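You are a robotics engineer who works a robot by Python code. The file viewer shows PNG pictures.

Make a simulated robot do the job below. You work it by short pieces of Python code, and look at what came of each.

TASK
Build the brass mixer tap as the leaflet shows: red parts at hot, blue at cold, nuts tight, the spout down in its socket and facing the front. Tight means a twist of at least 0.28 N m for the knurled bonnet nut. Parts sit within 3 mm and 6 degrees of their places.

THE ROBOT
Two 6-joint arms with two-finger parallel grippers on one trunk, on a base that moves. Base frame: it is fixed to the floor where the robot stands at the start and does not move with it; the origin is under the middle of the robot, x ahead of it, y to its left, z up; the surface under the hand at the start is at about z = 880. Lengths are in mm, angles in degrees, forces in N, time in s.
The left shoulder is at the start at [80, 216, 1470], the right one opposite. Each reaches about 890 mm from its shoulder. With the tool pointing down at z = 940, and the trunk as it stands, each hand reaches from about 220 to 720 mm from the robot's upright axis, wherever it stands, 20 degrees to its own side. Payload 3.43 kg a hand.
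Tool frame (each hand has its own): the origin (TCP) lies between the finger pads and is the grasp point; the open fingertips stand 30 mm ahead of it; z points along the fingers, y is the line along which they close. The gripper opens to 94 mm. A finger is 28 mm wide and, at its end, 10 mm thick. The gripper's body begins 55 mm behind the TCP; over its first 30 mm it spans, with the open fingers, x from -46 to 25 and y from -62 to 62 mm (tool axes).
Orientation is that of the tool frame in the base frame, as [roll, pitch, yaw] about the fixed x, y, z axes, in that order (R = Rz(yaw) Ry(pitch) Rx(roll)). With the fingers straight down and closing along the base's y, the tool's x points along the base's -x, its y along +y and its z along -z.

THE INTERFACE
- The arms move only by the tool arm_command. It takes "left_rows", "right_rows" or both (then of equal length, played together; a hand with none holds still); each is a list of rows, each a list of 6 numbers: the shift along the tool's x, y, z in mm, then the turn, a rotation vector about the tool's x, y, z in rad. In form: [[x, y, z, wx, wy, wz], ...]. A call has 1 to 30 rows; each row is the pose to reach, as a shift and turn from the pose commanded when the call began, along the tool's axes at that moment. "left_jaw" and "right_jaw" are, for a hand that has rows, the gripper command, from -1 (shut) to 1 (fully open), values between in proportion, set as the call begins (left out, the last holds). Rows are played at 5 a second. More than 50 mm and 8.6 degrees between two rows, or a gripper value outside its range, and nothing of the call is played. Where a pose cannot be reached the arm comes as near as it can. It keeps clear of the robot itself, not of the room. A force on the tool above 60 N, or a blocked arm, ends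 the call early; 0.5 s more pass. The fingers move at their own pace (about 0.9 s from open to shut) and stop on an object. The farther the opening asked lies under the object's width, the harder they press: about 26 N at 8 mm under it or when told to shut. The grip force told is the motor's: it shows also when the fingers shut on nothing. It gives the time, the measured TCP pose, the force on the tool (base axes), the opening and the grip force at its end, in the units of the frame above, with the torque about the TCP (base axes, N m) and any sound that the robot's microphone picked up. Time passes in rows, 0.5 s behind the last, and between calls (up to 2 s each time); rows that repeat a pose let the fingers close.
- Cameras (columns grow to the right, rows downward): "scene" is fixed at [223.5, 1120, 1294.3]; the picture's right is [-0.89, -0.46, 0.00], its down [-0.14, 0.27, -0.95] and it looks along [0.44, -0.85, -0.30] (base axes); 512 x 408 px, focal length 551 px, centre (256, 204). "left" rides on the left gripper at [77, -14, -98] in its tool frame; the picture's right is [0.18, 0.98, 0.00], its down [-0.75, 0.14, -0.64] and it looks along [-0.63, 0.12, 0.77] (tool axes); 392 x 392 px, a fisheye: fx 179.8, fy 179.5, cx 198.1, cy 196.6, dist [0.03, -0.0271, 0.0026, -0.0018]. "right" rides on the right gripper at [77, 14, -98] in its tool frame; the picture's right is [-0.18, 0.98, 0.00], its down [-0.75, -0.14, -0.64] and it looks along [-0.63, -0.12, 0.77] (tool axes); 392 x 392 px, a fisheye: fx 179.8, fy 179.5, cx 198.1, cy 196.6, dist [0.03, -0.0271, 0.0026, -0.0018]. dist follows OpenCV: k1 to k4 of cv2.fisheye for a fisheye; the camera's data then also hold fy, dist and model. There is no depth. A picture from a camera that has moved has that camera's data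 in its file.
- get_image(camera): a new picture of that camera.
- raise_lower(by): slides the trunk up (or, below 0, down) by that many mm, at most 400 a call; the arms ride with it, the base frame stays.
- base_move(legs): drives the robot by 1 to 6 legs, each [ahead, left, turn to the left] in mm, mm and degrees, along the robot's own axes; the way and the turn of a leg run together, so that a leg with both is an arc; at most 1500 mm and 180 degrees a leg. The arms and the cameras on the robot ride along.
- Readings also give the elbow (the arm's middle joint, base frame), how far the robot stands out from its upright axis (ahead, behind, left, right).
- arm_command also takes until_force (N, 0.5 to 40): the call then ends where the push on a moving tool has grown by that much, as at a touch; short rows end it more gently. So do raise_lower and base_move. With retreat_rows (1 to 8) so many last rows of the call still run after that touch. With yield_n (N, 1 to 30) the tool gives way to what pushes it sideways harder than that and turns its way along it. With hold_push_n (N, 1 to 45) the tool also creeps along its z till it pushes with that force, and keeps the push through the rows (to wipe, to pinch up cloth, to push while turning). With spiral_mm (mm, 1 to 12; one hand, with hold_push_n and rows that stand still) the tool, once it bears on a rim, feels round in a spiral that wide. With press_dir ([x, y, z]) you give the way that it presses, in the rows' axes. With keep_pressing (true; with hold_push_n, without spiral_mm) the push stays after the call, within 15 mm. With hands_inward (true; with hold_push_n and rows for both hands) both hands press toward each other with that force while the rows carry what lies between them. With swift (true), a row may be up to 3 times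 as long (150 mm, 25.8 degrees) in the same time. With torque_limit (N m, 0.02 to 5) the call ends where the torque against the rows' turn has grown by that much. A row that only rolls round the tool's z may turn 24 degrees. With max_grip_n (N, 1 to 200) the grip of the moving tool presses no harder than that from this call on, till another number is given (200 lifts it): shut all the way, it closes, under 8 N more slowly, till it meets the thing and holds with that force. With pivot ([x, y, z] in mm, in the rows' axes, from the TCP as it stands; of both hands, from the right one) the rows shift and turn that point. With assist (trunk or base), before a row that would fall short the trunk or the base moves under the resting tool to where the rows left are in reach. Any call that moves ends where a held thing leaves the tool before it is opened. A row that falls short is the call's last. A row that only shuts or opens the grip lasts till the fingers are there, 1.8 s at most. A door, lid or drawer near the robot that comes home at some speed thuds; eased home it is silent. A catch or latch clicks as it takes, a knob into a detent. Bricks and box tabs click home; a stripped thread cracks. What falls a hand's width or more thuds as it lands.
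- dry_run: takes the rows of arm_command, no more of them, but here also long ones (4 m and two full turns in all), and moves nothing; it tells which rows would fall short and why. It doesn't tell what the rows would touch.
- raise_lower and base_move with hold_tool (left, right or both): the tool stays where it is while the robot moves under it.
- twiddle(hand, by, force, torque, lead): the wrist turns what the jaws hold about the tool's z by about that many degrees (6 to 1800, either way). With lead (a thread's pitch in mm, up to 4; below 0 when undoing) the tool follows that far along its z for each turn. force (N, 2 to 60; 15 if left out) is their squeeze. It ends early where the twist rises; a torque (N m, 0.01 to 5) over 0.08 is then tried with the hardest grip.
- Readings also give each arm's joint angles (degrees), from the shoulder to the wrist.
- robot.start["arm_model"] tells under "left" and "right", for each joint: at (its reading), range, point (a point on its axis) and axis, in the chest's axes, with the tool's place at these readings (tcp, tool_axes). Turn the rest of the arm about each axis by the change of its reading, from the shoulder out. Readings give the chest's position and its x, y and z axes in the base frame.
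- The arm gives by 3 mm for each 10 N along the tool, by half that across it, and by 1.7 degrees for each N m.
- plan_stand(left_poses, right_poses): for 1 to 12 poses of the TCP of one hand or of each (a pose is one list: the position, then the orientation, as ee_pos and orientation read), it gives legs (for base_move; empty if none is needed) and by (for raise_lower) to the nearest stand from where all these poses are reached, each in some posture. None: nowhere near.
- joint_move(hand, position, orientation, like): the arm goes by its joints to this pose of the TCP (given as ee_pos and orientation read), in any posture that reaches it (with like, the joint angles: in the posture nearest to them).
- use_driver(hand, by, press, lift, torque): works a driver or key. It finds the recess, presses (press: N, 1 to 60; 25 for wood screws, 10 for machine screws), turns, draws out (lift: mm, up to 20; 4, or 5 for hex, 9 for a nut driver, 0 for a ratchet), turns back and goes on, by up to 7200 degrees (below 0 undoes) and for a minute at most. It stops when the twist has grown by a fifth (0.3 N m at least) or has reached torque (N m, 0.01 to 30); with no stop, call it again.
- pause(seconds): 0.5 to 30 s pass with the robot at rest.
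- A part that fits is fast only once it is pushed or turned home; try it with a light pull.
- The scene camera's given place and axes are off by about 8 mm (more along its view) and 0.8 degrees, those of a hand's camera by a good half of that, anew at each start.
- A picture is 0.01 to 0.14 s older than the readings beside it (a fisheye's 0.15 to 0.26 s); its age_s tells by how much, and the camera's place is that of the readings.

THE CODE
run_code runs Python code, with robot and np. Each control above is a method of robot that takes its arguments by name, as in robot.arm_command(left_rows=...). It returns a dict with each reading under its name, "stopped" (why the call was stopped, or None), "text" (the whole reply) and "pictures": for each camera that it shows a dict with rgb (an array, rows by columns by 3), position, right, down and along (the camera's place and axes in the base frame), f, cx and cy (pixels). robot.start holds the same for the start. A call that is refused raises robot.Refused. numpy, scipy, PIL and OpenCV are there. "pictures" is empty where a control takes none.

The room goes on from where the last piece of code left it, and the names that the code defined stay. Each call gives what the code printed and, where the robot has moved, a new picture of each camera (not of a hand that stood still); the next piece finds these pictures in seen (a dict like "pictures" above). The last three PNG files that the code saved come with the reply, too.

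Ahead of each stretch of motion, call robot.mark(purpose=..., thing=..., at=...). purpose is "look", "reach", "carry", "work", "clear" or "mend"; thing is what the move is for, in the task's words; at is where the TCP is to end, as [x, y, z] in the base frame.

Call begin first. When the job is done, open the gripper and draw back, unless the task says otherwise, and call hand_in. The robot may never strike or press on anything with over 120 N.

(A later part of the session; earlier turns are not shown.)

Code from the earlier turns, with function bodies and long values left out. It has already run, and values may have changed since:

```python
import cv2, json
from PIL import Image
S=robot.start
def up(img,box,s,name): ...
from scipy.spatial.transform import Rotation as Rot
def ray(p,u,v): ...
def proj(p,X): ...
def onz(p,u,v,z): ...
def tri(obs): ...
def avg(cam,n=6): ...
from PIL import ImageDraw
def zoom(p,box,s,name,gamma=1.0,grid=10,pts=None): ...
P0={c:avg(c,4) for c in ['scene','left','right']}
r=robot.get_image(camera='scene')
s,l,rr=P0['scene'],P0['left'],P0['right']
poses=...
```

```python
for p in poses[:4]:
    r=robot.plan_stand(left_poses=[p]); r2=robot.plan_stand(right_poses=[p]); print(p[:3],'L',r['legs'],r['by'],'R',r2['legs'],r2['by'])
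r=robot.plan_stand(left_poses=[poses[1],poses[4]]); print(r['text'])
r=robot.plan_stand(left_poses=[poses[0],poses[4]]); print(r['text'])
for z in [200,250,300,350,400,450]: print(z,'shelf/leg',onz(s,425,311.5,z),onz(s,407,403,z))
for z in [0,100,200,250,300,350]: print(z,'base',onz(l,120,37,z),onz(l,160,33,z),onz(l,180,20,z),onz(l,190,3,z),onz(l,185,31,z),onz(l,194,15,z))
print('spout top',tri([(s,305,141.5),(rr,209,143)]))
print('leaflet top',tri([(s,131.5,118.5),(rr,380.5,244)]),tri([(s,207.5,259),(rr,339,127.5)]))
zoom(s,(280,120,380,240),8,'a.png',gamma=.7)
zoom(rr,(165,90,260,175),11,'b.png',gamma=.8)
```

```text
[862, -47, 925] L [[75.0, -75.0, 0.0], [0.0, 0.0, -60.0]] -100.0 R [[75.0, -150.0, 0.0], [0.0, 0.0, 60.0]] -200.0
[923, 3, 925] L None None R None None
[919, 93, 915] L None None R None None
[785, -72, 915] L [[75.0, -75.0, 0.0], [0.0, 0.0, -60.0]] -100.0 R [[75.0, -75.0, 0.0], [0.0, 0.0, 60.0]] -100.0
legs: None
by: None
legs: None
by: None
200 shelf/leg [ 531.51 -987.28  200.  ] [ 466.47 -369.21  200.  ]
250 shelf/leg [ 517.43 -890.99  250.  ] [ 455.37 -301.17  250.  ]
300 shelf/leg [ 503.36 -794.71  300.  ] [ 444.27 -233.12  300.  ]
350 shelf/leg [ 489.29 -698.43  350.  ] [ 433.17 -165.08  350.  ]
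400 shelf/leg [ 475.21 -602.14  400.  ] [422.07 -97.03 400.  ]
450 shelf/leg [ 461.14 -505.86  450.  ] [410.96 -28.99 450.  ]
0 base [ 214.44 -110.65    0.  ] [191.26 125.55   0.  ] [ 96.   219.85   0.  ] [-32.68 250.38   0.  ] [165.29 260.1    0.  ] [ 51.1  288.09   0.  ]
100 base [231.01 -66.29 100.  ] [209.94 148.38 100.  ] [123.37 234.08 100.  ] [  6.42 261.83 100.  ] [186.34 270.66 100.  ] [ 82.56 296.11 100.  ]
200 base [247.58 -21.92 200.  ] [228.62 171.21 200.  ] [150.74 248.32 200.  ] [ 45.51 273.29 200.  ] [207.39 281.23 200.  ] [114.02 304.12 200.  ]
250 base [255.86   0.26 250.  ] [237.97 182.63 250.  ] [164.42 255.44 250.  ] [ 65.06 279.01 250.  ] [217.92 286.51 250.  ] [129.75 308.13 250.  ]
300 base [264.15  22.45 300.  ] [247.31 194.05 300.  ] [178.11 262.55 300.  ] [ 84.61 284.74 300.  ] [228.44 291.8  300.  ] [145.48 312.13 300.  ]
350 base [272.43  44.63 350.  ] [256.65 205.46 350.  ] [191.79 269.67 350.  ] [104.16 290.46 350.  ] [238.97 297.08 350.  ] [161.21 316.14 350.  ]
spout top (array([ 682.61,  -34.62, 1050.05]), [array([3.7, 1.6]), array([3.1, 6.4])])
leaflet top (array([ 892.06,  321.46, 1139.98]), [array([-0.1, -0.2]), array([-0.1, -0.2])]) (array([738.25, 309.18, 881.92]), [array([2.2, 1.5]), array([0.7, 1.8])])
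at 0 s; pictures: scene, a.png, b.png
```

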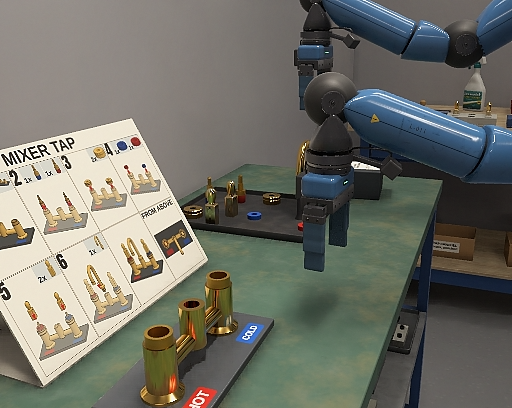

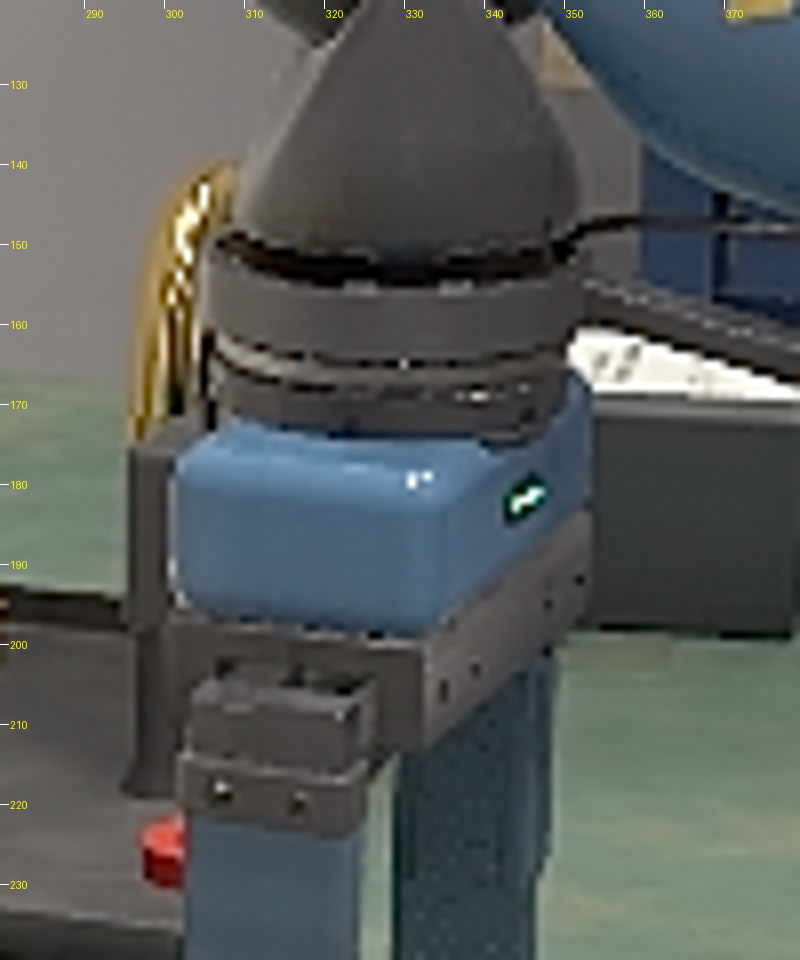

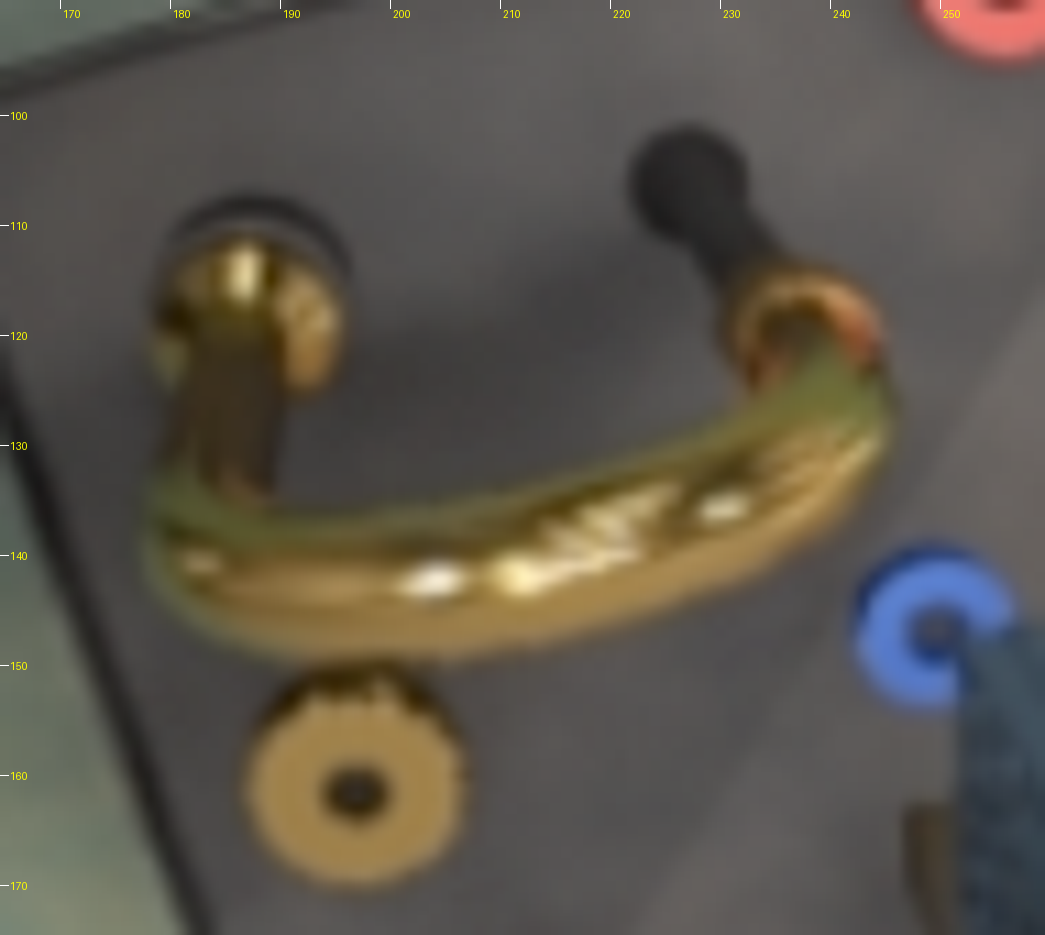

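```python
def Rm(o): return Rot.from_euler('xyz',o,degrees=True).as_matrix()
def rel(p0,R0,p,R):
    return list(R0.T@(np.asarray(p,float)-p0))+list(Rot.from_matrix(R0.T@R).as_rotvec())
def Rdown(yaw,tilt=0):
    # yaw: direction (deg) that the hand camera looks toward; tilt: fingers lean that way
    return Rot.from_euler('z',yaw,degrees=True).as_matrix()@Rot.from_euler('y',-tilt,degrees=True).as_matrix()@Rm([180,0,180])
p0=np.array(S['left_ee_pos']);R0=Rm(S['left_orientation'])
sh=np.array([80.5,215.7,1469.3])
for r_,dz in [(620,150),(640,100),(650,100),(650,150),(660,100),(650,40),(650,200),(630,60),(500,210),(670,60)]:
    p=sh+[r_*np.cos(1.0),r_*np.sin(1.0),-dz-205]
    r=robot.dry_run(left_rows=[rel(p0,R0,p,Rdown(57))]); print(r_,dz,round(np.hypot(r_,dz)),r['text'][:300])
for a in [100,106,115,135]:
    p=sh+[600*np.cos(np.radians(a)),600*np.sin(np.radians(a)),-200-205]
    r=robot.dry_run(left_rows=[rel(p0,R0,p,Rdown(a))]); print(a,r['text'][:300])
```

```text
620 150 638 every row is in reach
640 100 648 left hand would fall short: row 1 (row 1: joint 5 at its end (1 is at the shoulder); short by 292.0 mm and 41.0 degrees; another posture of the arm reaches the last pose; with assist the robot looks for a place from which the rows are in reach)
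650 100 658 left hand would fall short: row 1 (row 1: joint 5 at its end (1 is at the shoulder); short by 285.0 mm and 40.0 degrees; another posture of the arm reaches the last pose; with assist the robot looks for a place from which the rows are in reach)
650 150 667 every row is in reach
660 100 668 left hand would fall short: row 1 (row 1: joint 5 at its end (1 is at the shoulder); short by 277.0 mm and 38.0 degrees; another posture of the arm reaches the last pose; with assist the robot looks for a place from which the rows are in reach)
650 40 651 left hand would fall short: row 1 (row 1: joint 5 at its end (1 is at the shoulder); short by 365.0 mm and 47.0 degrees; another posture of the arm reaches the last pose; with assist the robot looks for a place from which the rows are in reach)
650 200 680 every row is in reach
630 60 633 left hand would fall short: row 1 (row 1: joint 5 at its end (1 is at the shoulder); short by 343.0 mm and 47.0 degrees; another posture of the arm reaches the last pose; with assist the robot looks for a place from which the rows are in reach)
500 210 542 every row is in reach
670 60 673 left hand would fall short: row 1 (row 1: joint 5 at its end (1 is at the shoulder); short by 354.0 mm and 45.0 degrees; another posture of the arm reaches the last pose; with assist the robot looks for a place from which the rows are in reach)
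100 left hand would fall short: row 1 (row 1: joint 5 at its end (1 is at the shoulder); short by 489.0 mm and 75.0 degrees; another posture of the arm reaches the last pose; with assist the robot looks for a place from which the rows are in reach)
106 left hand would fall short: row 1 (row 1: joint 5 at its end (1 is at the shoulder); short by 542.0 mm and 84.0 degrees; another posture of the arm reaches the last pose; with assist the robot looks for a place from which the rows are in reach)
115 left hand would fall short: row 1 (row 1: joint 5 at its end (1 is at the shoulder); short by 611.0 mm and 94.0 degrees; no clear posture reaches the last pose from here; it does with the base -100.0 mm ahead and 0.0 to the left; with assist the robot looks for a place from which the rows are in rea
135 left hand would fall short: row 1 (row 1: joint 5 at its end (1 is at the shoulder); short by 739.0 mm and 116.0 degrees; no clear posture reaches the last pose from here; with assist the robot looks for a place from which the rows are in reach)
at 0 s; pictures: scene
```

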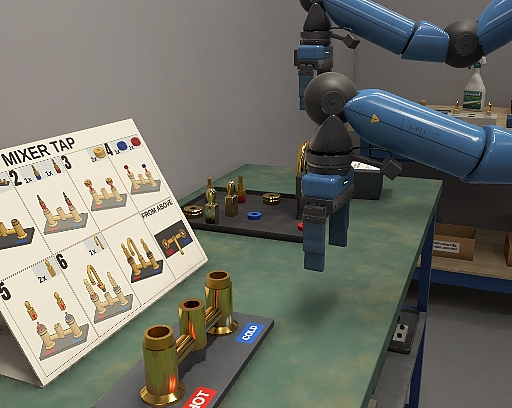

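```python
from scipy.spatial.transform import Slerp
from scipy.interpolate import PchipInterpolator
ST={'r':S}; LOG=[]; V={}
def upd(r,show=True):
    ST['r']=r; LOG.append(r)
    if show:
        print('t',r['time'],'stop',r['stopped'],'p',r['left_ee_pos'],'o',r['left_orientation'],'F',r['left_ft_force'],'T',r['left_ft_torque'],'w',r['left_grip_width'],r['left_grip_force'],'q',r['left_joint angles'],'chest',r['chest position'])
        known=set(S.keys())
        for k in r:
            if k not in known: print('  ',k,':',r[k])
    return r
def cur():
    r=ST['r']; return np.array(r['left_ee_pos'],float),Rm(r['left_orientation'])
def jaw(w): return float(np.clip(w/47.-1,-1,1))
def path_rows(wps,v=42,wdeg=7.5,nmin=2):
    p0,R0=cur()
    P=[p0]+[np.asarray(w[0],float) for w in wps]; Rs=[R0]+[w[1] for w in wps]
    d=[0]
    for i in range(1,len(P)):
        d.append(d[-1]+max(np.linalg.norm(P[i]-P[i-1])/v,np.degrees(Rot.from_matrix(Rs[i-1].T@Rs[i]).magnitude())/wdeg,1e-3))
    f=PchipInterpolator(d,np.array(P)); sl=Slerp(d,Rot.from_matrix(np.array(Rs)))
    n=max(nmin,int(np.ceil(d[-1]+1)))
    while True:
        w=np.minimum(1,np.minimum(np.arange(n)+1,np.arange(n)[::-1]+.8)/2.2); t=np.minimum(np.cumsum(w)/w.sum()*d[-1],d[-1])
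        pp=f(t); RR=sl(t).as_matrix()
        st=np.linalg.norm(np.diff(np.vstack([p0,pp]),axis=0),axis=1).max()
        an=max(np.degrees(Rot.from_matrix(a.T@b).magnitude()) for a,b in zip([R0]+list(RR[:-1]),RR))
        if st<min(49,v*1.17) and an<8.4: break
        n+=1
    return [rel(p0,R0,a,b) for a,b in zip(pp,RR)],pp
def go(wps,w=None,v=42,wdeg=7.5,nmin=2,dry=False,**kw):
    rows,pp=path_rows(wps,v,wdeg,nmin)
    t=robot.dry_run(left_rows=rows)['text']
    if dry or 'every row' not in t:
        print(len(rows),t); print(pp)
        if not dry: raise RuntimeError('not in reach')
        return
    if w is not None: kw['left_jaw']=jaw(w)
    return upd(robot.arm_command(left_rows=rows,**kw))
def snap(name,n=4):
    p,R=cur()
    V[name]={'left':avg('left',n),'scene':avg('scene',n),'p':p,'R':R,'w':ST['r']['left_grip_width']}
    c=V[name]['left']; print(name,'cam in tool',R.T@(c['position']-p),np.round(R.T@c['along'],4).tolist(),np.round(R.T@c['right'],4).tolist())
    return V[name]
snap('v0')
robot.mark(purpose='reach',thing='red cartridge',at=[862,-47,950])
go([([635,458,1125],Rdown(24))])
snap('v1')
zoom(V['v1']['left'],(0,0,392,392),3,'a.png',grid=20)
```

```text
v0 cam in tool [ 77.4 -13.6 -97.3] [-0.6297, 0.1175, 0.7679] [0.1842, 0.9829, 0.0008]
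t 1.9 stop None p [633.8, 458.8, 1124.1] o [179.9, -0.1, -156.2] F [0.3, 0.7, 0.1] T [0.01, 0.01, -0.01] w 93.6 0.1 q [23.6, 48.0, 0.0, 62.1, -0.1, -110.2, 0.2] chest [0.8, 0.2, 1469.1]
   left joints allow a turn about the tool's z of : [170.0, -170.0]
v1 cam in tool [ 75.82 -15.97 -97.9 ] [-0.6315, 0.118, 0.7664] [0.1848, 0.9828, 0.0009]
at 2 s; pictures: scene, left, a.png
```

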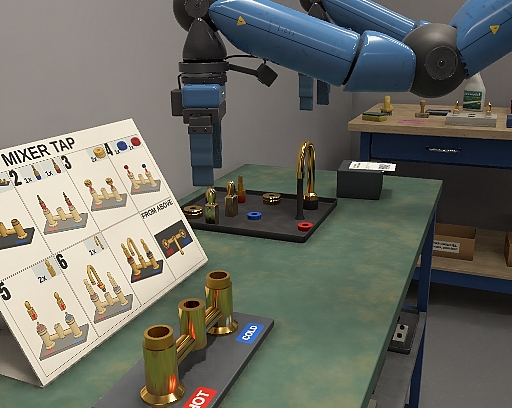

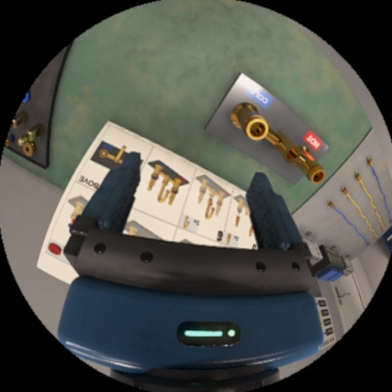

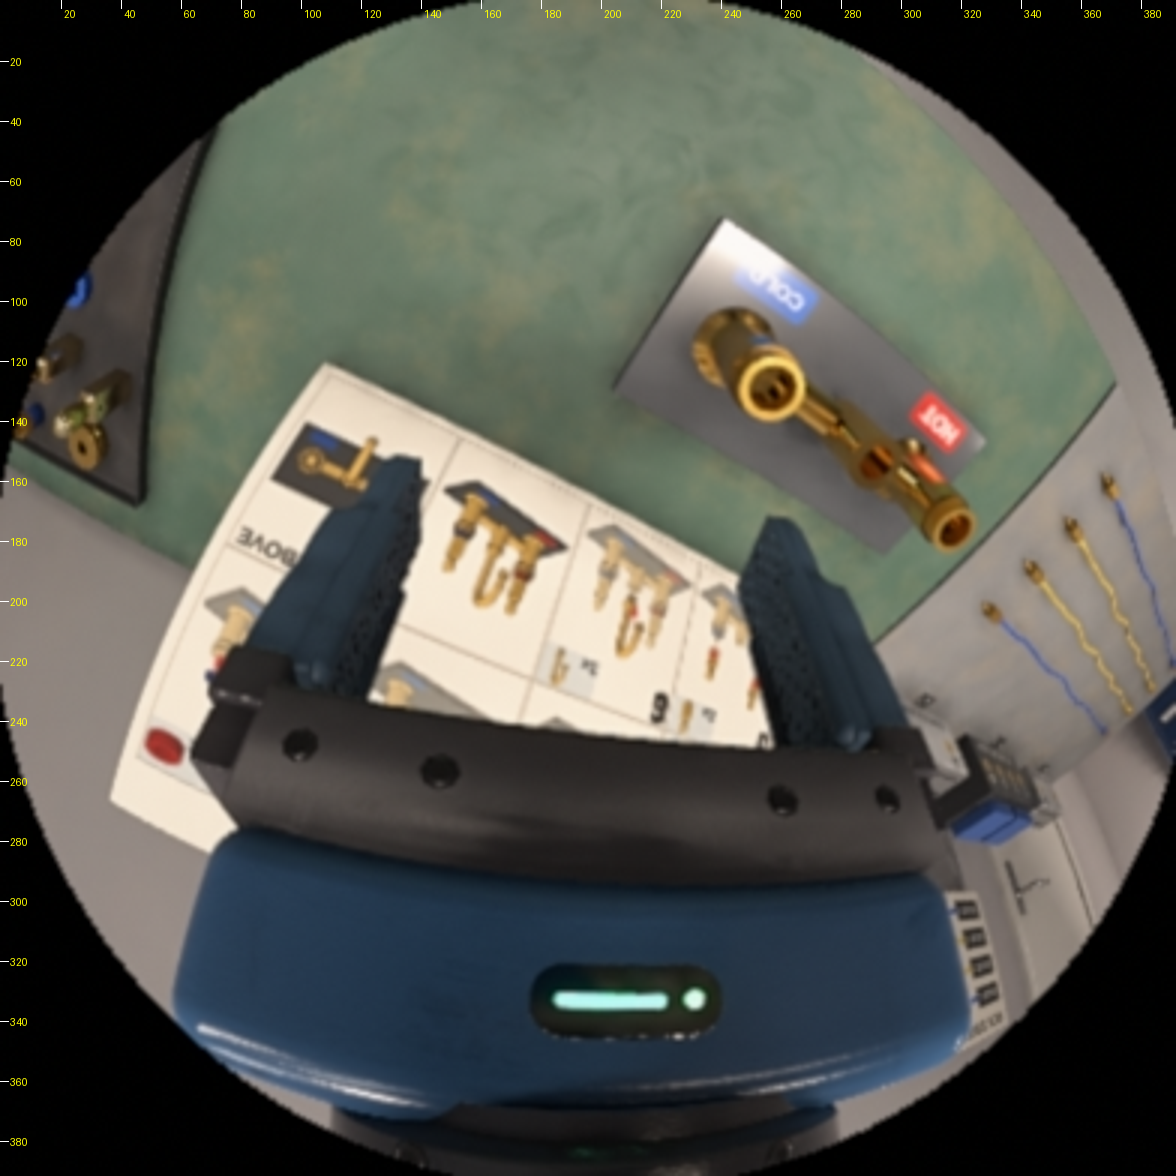

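```python
for n in ['v0','v1']:
    c=V[n]['left']; print(c['position'], c['position']-V[n]['R']@[77,-14,-98], V[n]['p'])
print(seen['left']['position'], ST['r']['pictures'].keys())
for i in range(3):
    r=robot.get_image(camera='left'); print(r.keys(), r['pictures']['left']['position'])
l1=V['v1']['left']
zoom(l1,(195,65,335,195),8,'a.png',gamma=.9)
zoom(l1,(85,130,205,215),10,'b.png')
# rectify leaflet from scene
src=np.float32([[43,386.5],[207.5,259],[131.5,118.5],[-75,190]])
s1=V['v1']['scene']
A=onz(s1,43,386.5,882);B=onz(s1,207.5,259,882)
ex=(B-A)/np.linalg.norm(B-A)
d=ray(s1,131.5,118.5); C=s1['position']+d*((B-s1['position'])@ex)/(d@ex); ey=(C-B)/np.linalg.norm(C-B)
uu,vv=np.meshgrid(np.arange(200,430,.2),np.arange(140,0,-.2))
X=A+uu[...,None]*ex+vv[...,None]*ey
m=proj(s1,X).astype(np.float32)
Image.fromarray(cv2.remap(s1['rgb'],m[...,0],m[...,1],cv2.INTER_CUBIC)).save('c.png')
```

```text
[ 396.2  376.  1096.9] [473.2 390.  998.9] [473.6 389.6 999.6]
[ 571.1  413.5 1222.1] [ 635.68  457.47 1123.99] [ 633.8  458.8 1124.1]
[ 571.1  413.5 1222.1] dict_keys([])
dict_keys(['stopped', 'text', 'taken', 'pictures']) [ 571.1  413.5 1222.1]
dict_keys(['stopped', 'text', 'taken', 'pictures']) [ 571.1  413.5 1222.1]
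dict_keys(['stopped', 'text', 'taken', 'pictures']) [ 571.1  413.5 1222.1]
at 2 s; pictures: a.png, b.png, c.png
```

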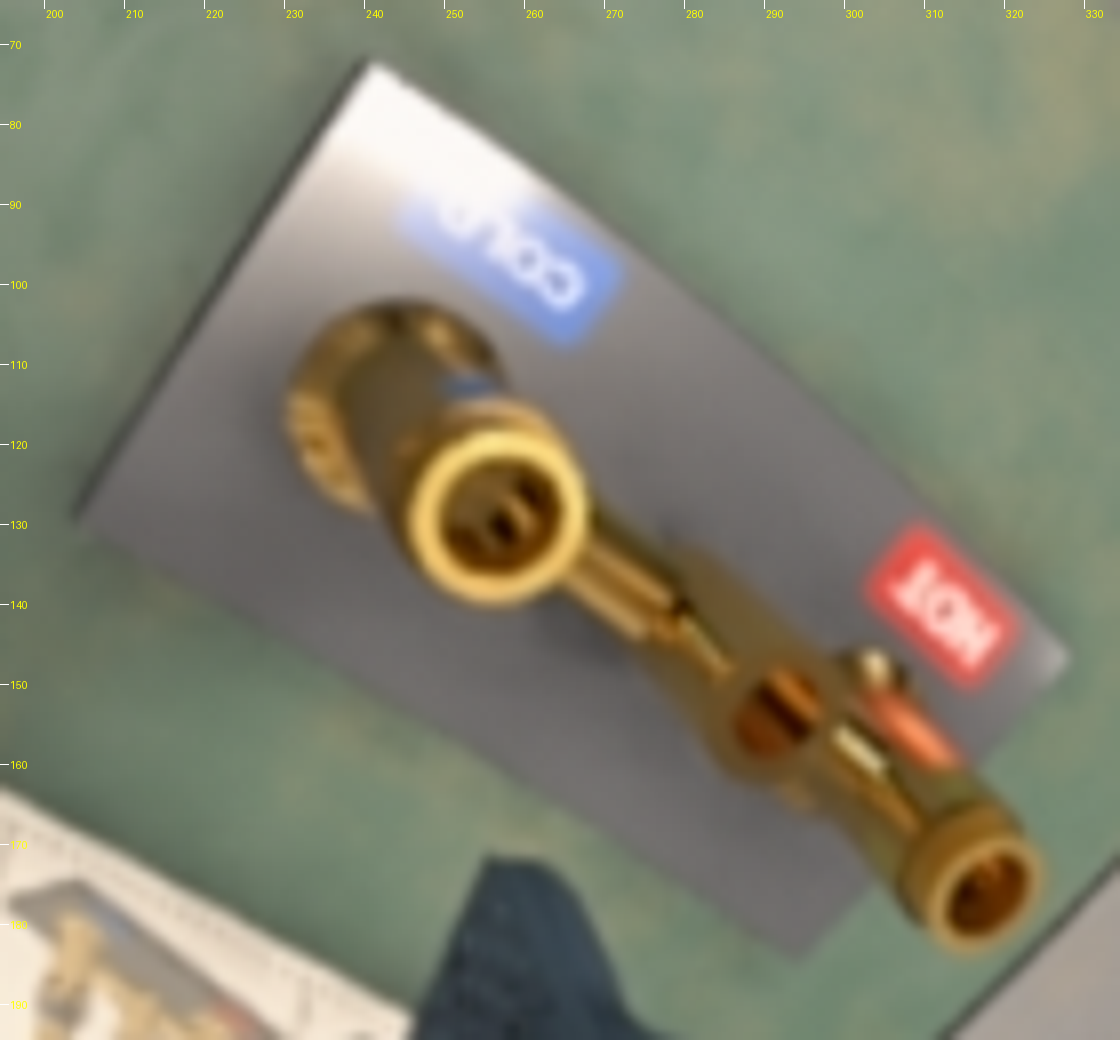

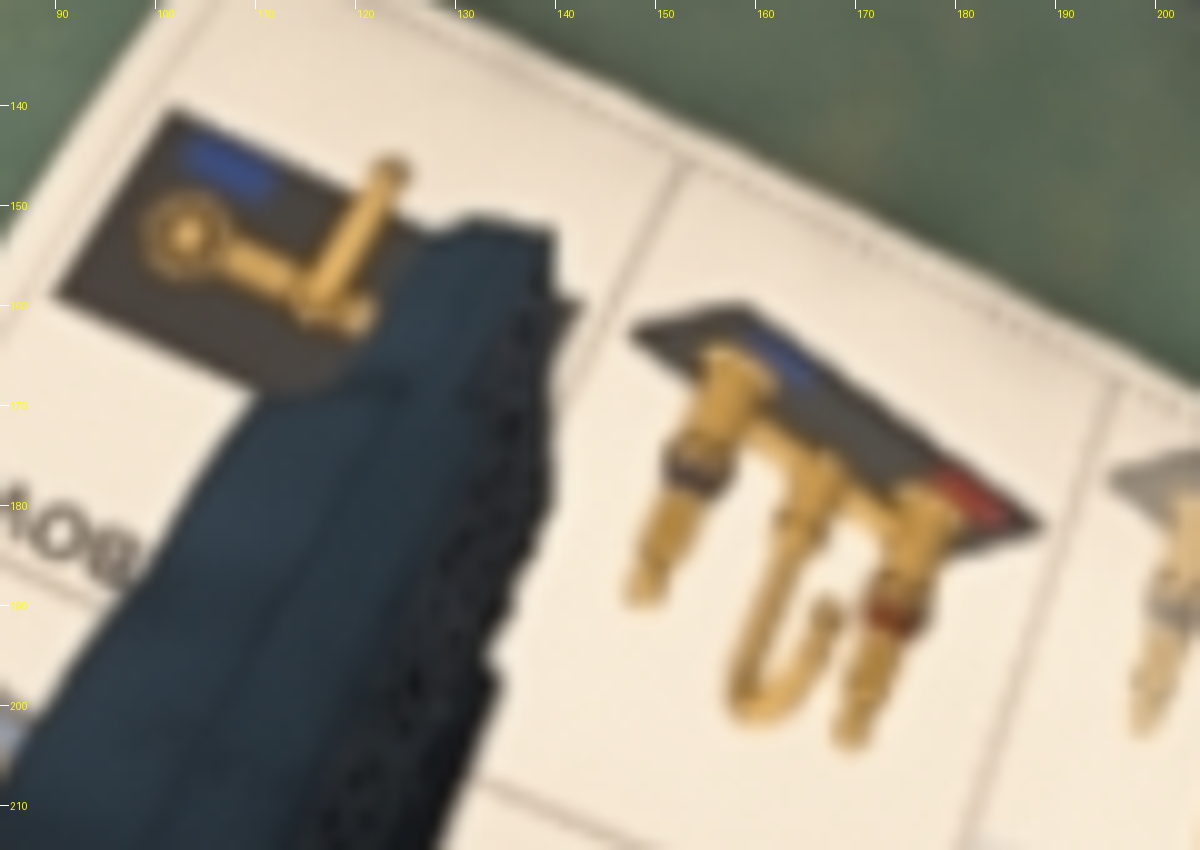

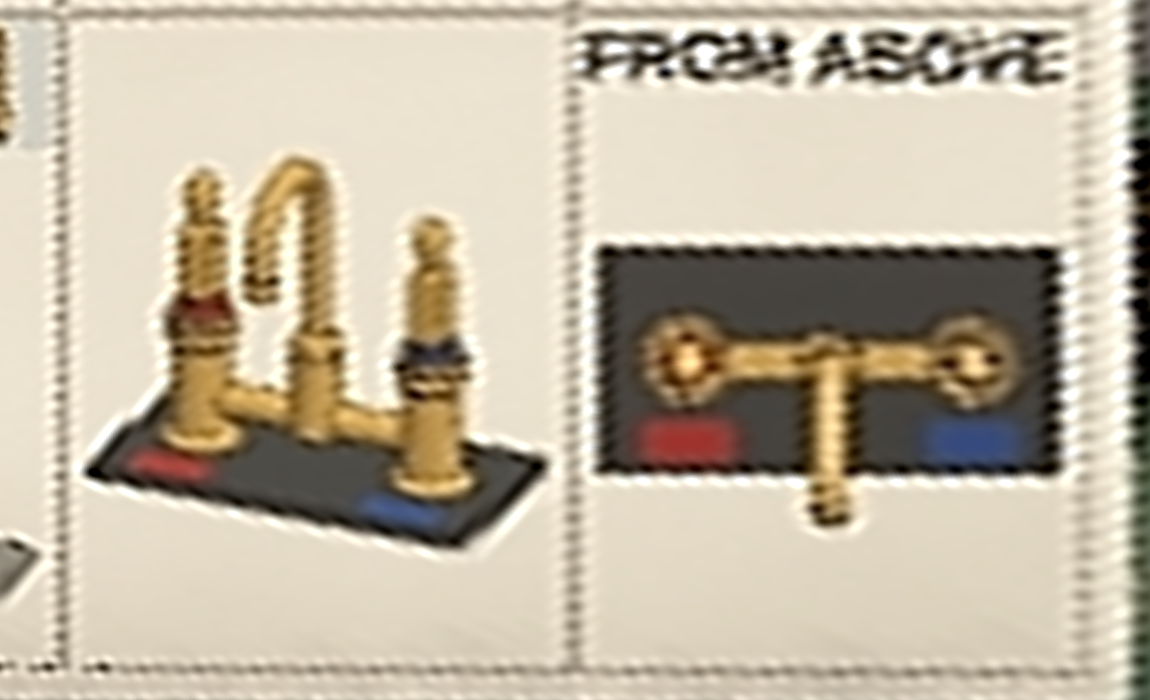

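```python
for n,o in dict(hot=[(s,158,331.3),(l,348.1,250.5),(l1,317.5,176.3)],mid=[(s,191,303.7),(l,317.8,251.9),(l1,291.9,153.6)],cold=[(s,217.8,274.8),(l1,256.8,129.1)],corner=[(s,273,318.8),(l,246.9,182),(l1,241.3,72)]).items(): print(n,*tri(o))
robot.mark(purpose='reach',thing='red cartridge',at=[862,-47,950])
r=upd(robot.base_move(legs=[[71.5,42.3,-40]])); print(r['text'])
snap('v2')
zoom(V['v2']['left'],(0,0,392,392),3,'a.png',grid=20)
```

```text
hot [571.02 686.85 975.16] [array([-1.5, -0.8]), array([ 0.1, -0.2]), array([ 0.1, -0.9])]
mid [578.74 607.88 970.09] [array([-0.6, -0.3]), array([ 0.4, -0.1]), array([-0.3, -0.5])]
cold [587.36 528.36 974.59] [array([-0.4, -0.1]), array([ 0.1, -0.4])]
corner [527.58 472.33 892.13] [array([0.7, 1.2]), array([0.5, 1.8]), array([-0.5, -0.7])]
t 4.6 stop None p [861.8, -31.8, 1124.5] o [179.9, 0.0, 164.4] F [-0.8, 0.3, -0.2] T [0.01, 0.02, 0.03] w 93.6 0.0 q [23.6, 48.0, 0.0, 62.4, -0.1, -110.3, 0.1] chest [80.6, 14.6, 1469.9]
time: 4.6
left_ee_pos: [861.8, -31.8, 1124.5]
left_orientation: [179.9, 0.0, 164.4]
left_ft_force: [-0.8, 0.3, -0.2]
left_ft_torque: [0.01, 0.02, 0.03]
left_grip_width: 93.6
left_grip_force: 0.0
left_joint angles: [23.6, 48.0, 0.0, 62.4, -0.1, -110.3, 0.1]
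left_elbow: [561.3, 52.6, 1257.0]
right_ee_pos: [560.6, -441.0, 1160.3]
right_orientation: [-180.0, -0.1, 140.6]
right_ft_force: [0.0, -0.1, 0.1]
right_ft_torque: [0.03, 0.02, -0.02]
right_grip_width: 93.9
right_grip_force: 0.0
right_joint angles: [-16.0, 49.9, 0.0, 65.1, 0.0, -115.1, 15.9]
right_elbow: [281.0, -321.0, 1263.1]
trunk travel left (down, up): [-802.0, 38.0]
robot x, y, heading: [82.1, 19.3, -39.1]
stands out: [711.0, 389.0, 521.0, 378.0]
chest position: [80.6, 14.6, 1469.9]
chest axes: [[0.7739, -0.6333, -0.0008], [0.6333, 0.7739, 0.0003], [0.0004, -0.0008, 1.0]]
v2 cam in tool [ 77.56 -13.59 -97.72] [-0.6313, 0.1185, 0.7665] [0.184, 0.9829, -0.0004]
at 5 s; pictures: scene, right, left, a.png
```

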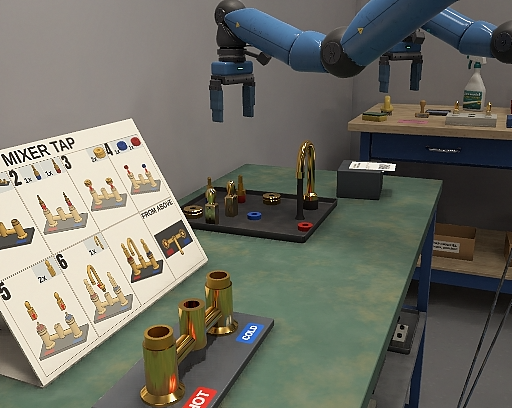

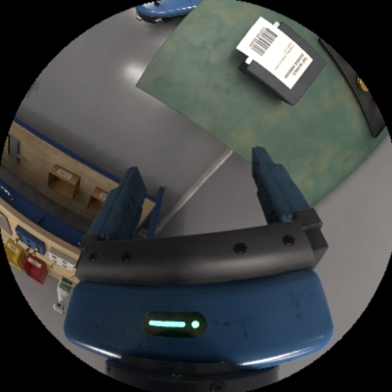

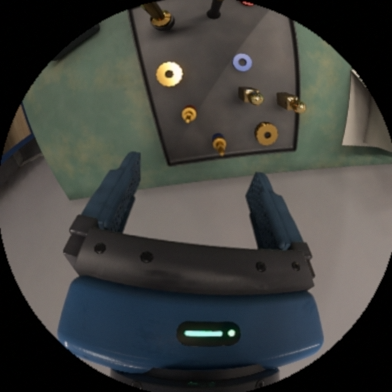

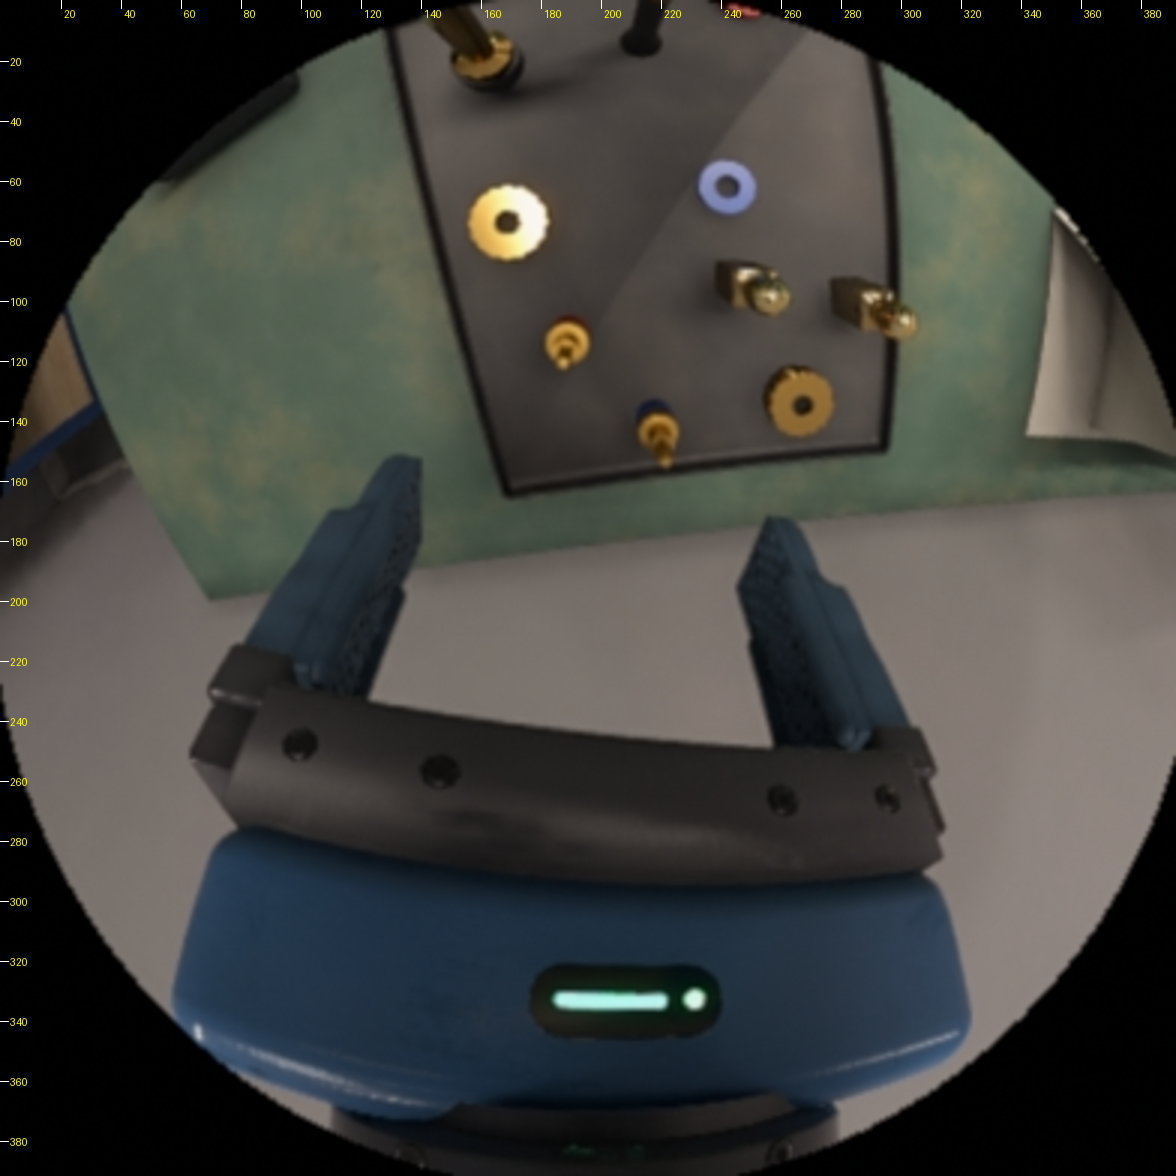

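```python
l2=V['v2']['left']
zoom(l2,(145,45,310,170),7.5,'a.png',gamma=.9)
def toolcam(dp=(0,0,0),dr=(0,0,0)):
    c=dict(V['v0']['left']); Rc=Rot.from_rotvec(dr).as_matrix()@RC0
    c['position']=np.array([77,-14,-98.])+dp; c['right'],c['down'],c['along']=Rc.T
    return c
Ms=[V[n]['R'].T@np.stack([V[n]['left'][k] for k in ['right','down','along']],1) for n in V]
RC0=Rot.from_matrix(np.array(Ms)).mean().as_matrix(); print(np.round(RC0,4).tolist())
tc=toolcam()
pts=[[x,sy*(46.8+t),z] for sy in(-1,1) for t in (0,) for x in (-14,14) for z in np.arange(-40,31,5)]+[[14,sy*56.8,30] for sy in (-1,1)]
zoom(l1,(70,140,160,245),10,'b.png',gamma=.55,pts=proj(tc,pts))
zoom(l2,(230,160,320,265),10,'c.png',gamma=.55,pts=proj(tc,pts))
```

```text
[[0.1844, -0.7537, -0.6308], [0.9829, 0.1417, 0.118], [0.0004, -0.6418, 0.7669]]
at 5 s; pictures: a.png, b.png, c.png
```

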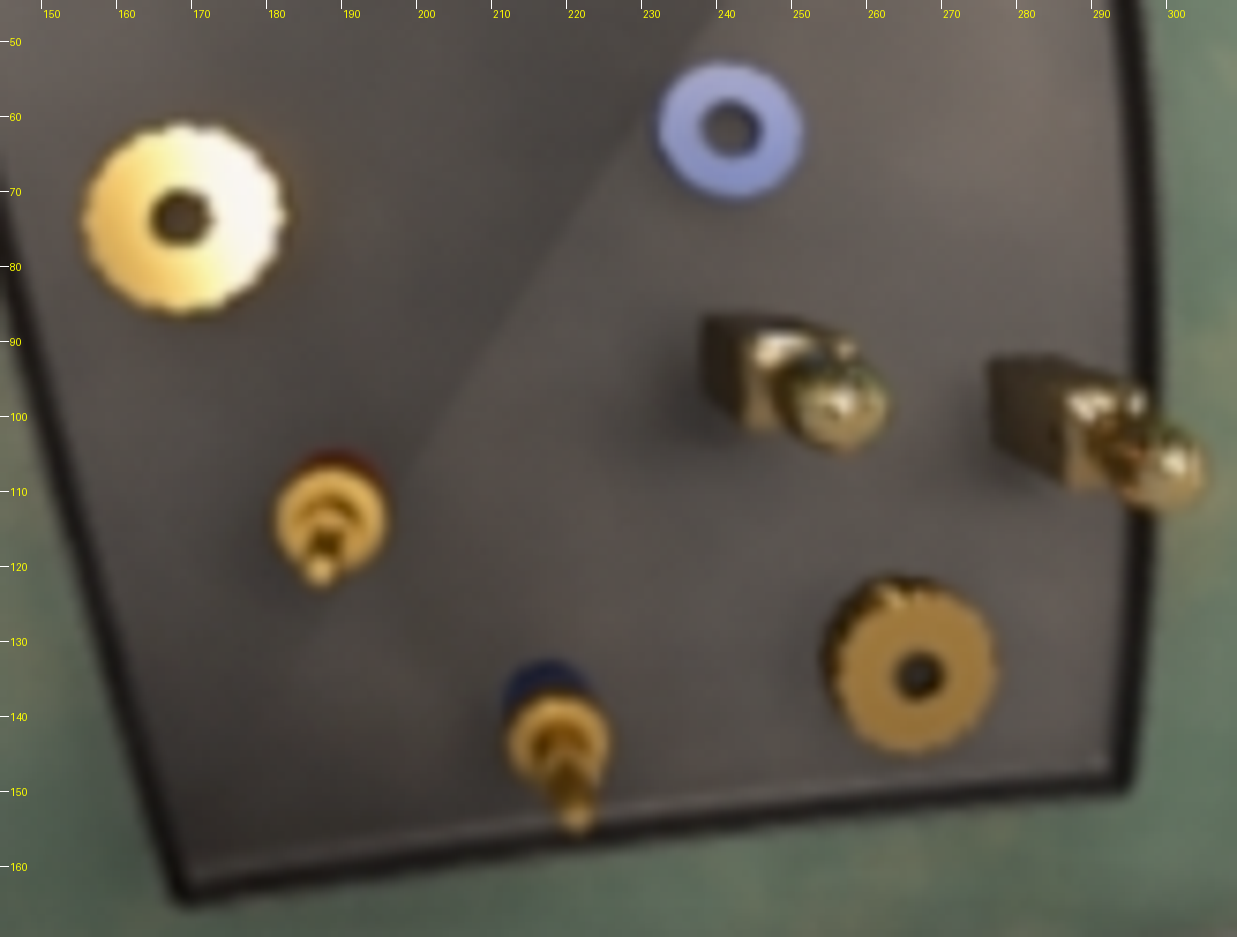

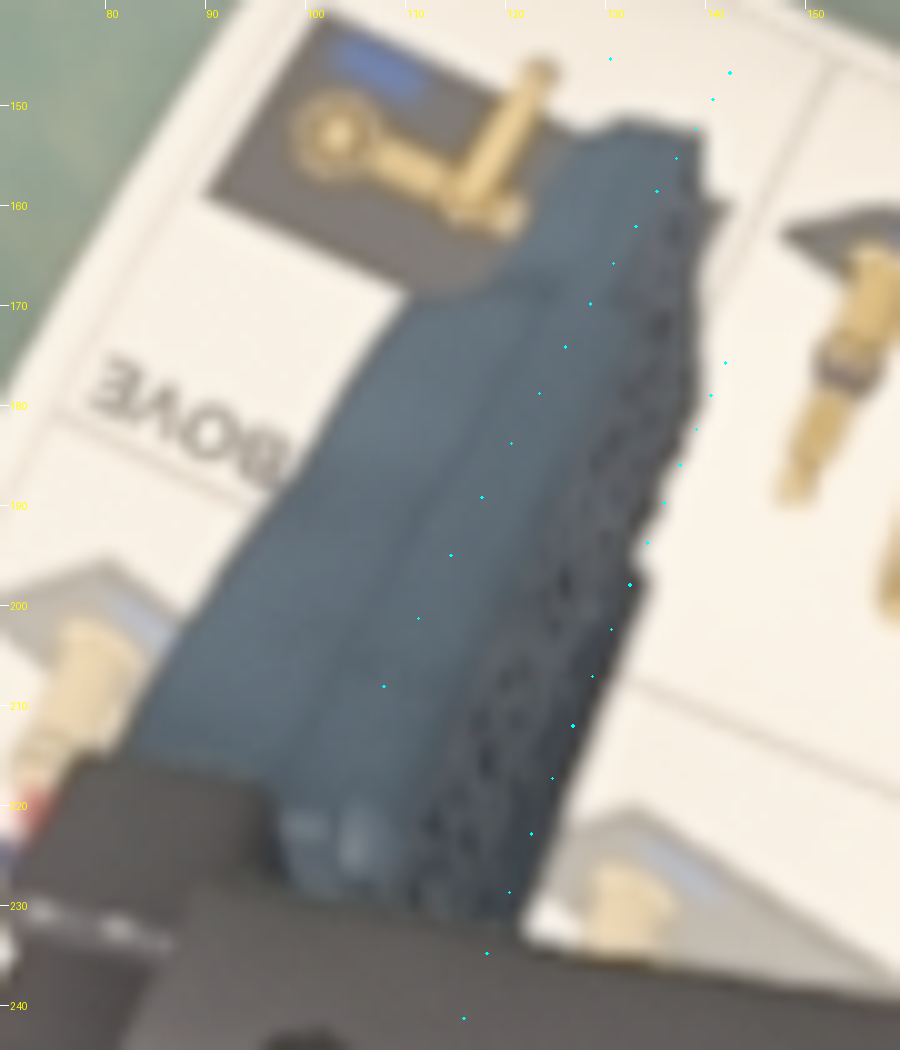

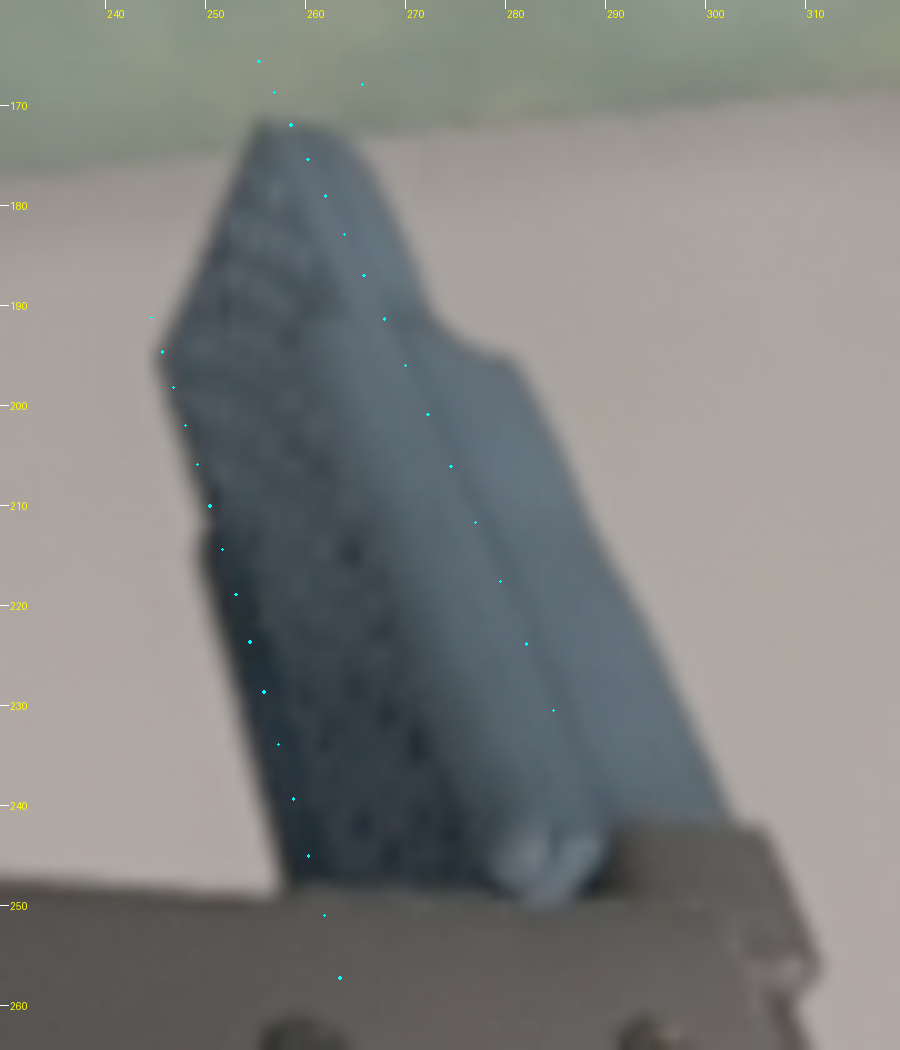

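```python
r=upd(robot.raise_lower(by=-120))
snap('v3')
l3=V['v3']['left']
zoom(l3,(100,30,340,230),5,'a.png',gamma=.9)
u,v=proj(l3,[862,-47,925]).astype(int)
zoom(l3,(u-25,v-25,u+25,v+30),18,'b.png',gamma=.9,grid=5)
u,v=proj(l3,[923,3,925]).astype(int)
zoom(l3,(u-25,v-25,u+25,v+30),18,'c.png',gamma=.9,grid=5)
```

```text
t 6.7 stop None p [861.7, -30.1, 1005.2] o [179.9, 0.1, 164.4] F [0.2, 0.2, -0.9] T [0.01, 0.0, -0.03] w 93.6 0.0 q [23.6, 48.1, 0.0, 62.3, -0.1, -110.3, 0.0] chest [80.2, 15.8, 1349.5]
v3 cam in tool [ 76.92 -15.64 -97.66] [-0.6305, 0.1181, 0.7672] [0.1847, 0.9828, 0.0005]
at 7 s; pictures: scene, right, left, a.png, b.png, c.png
```

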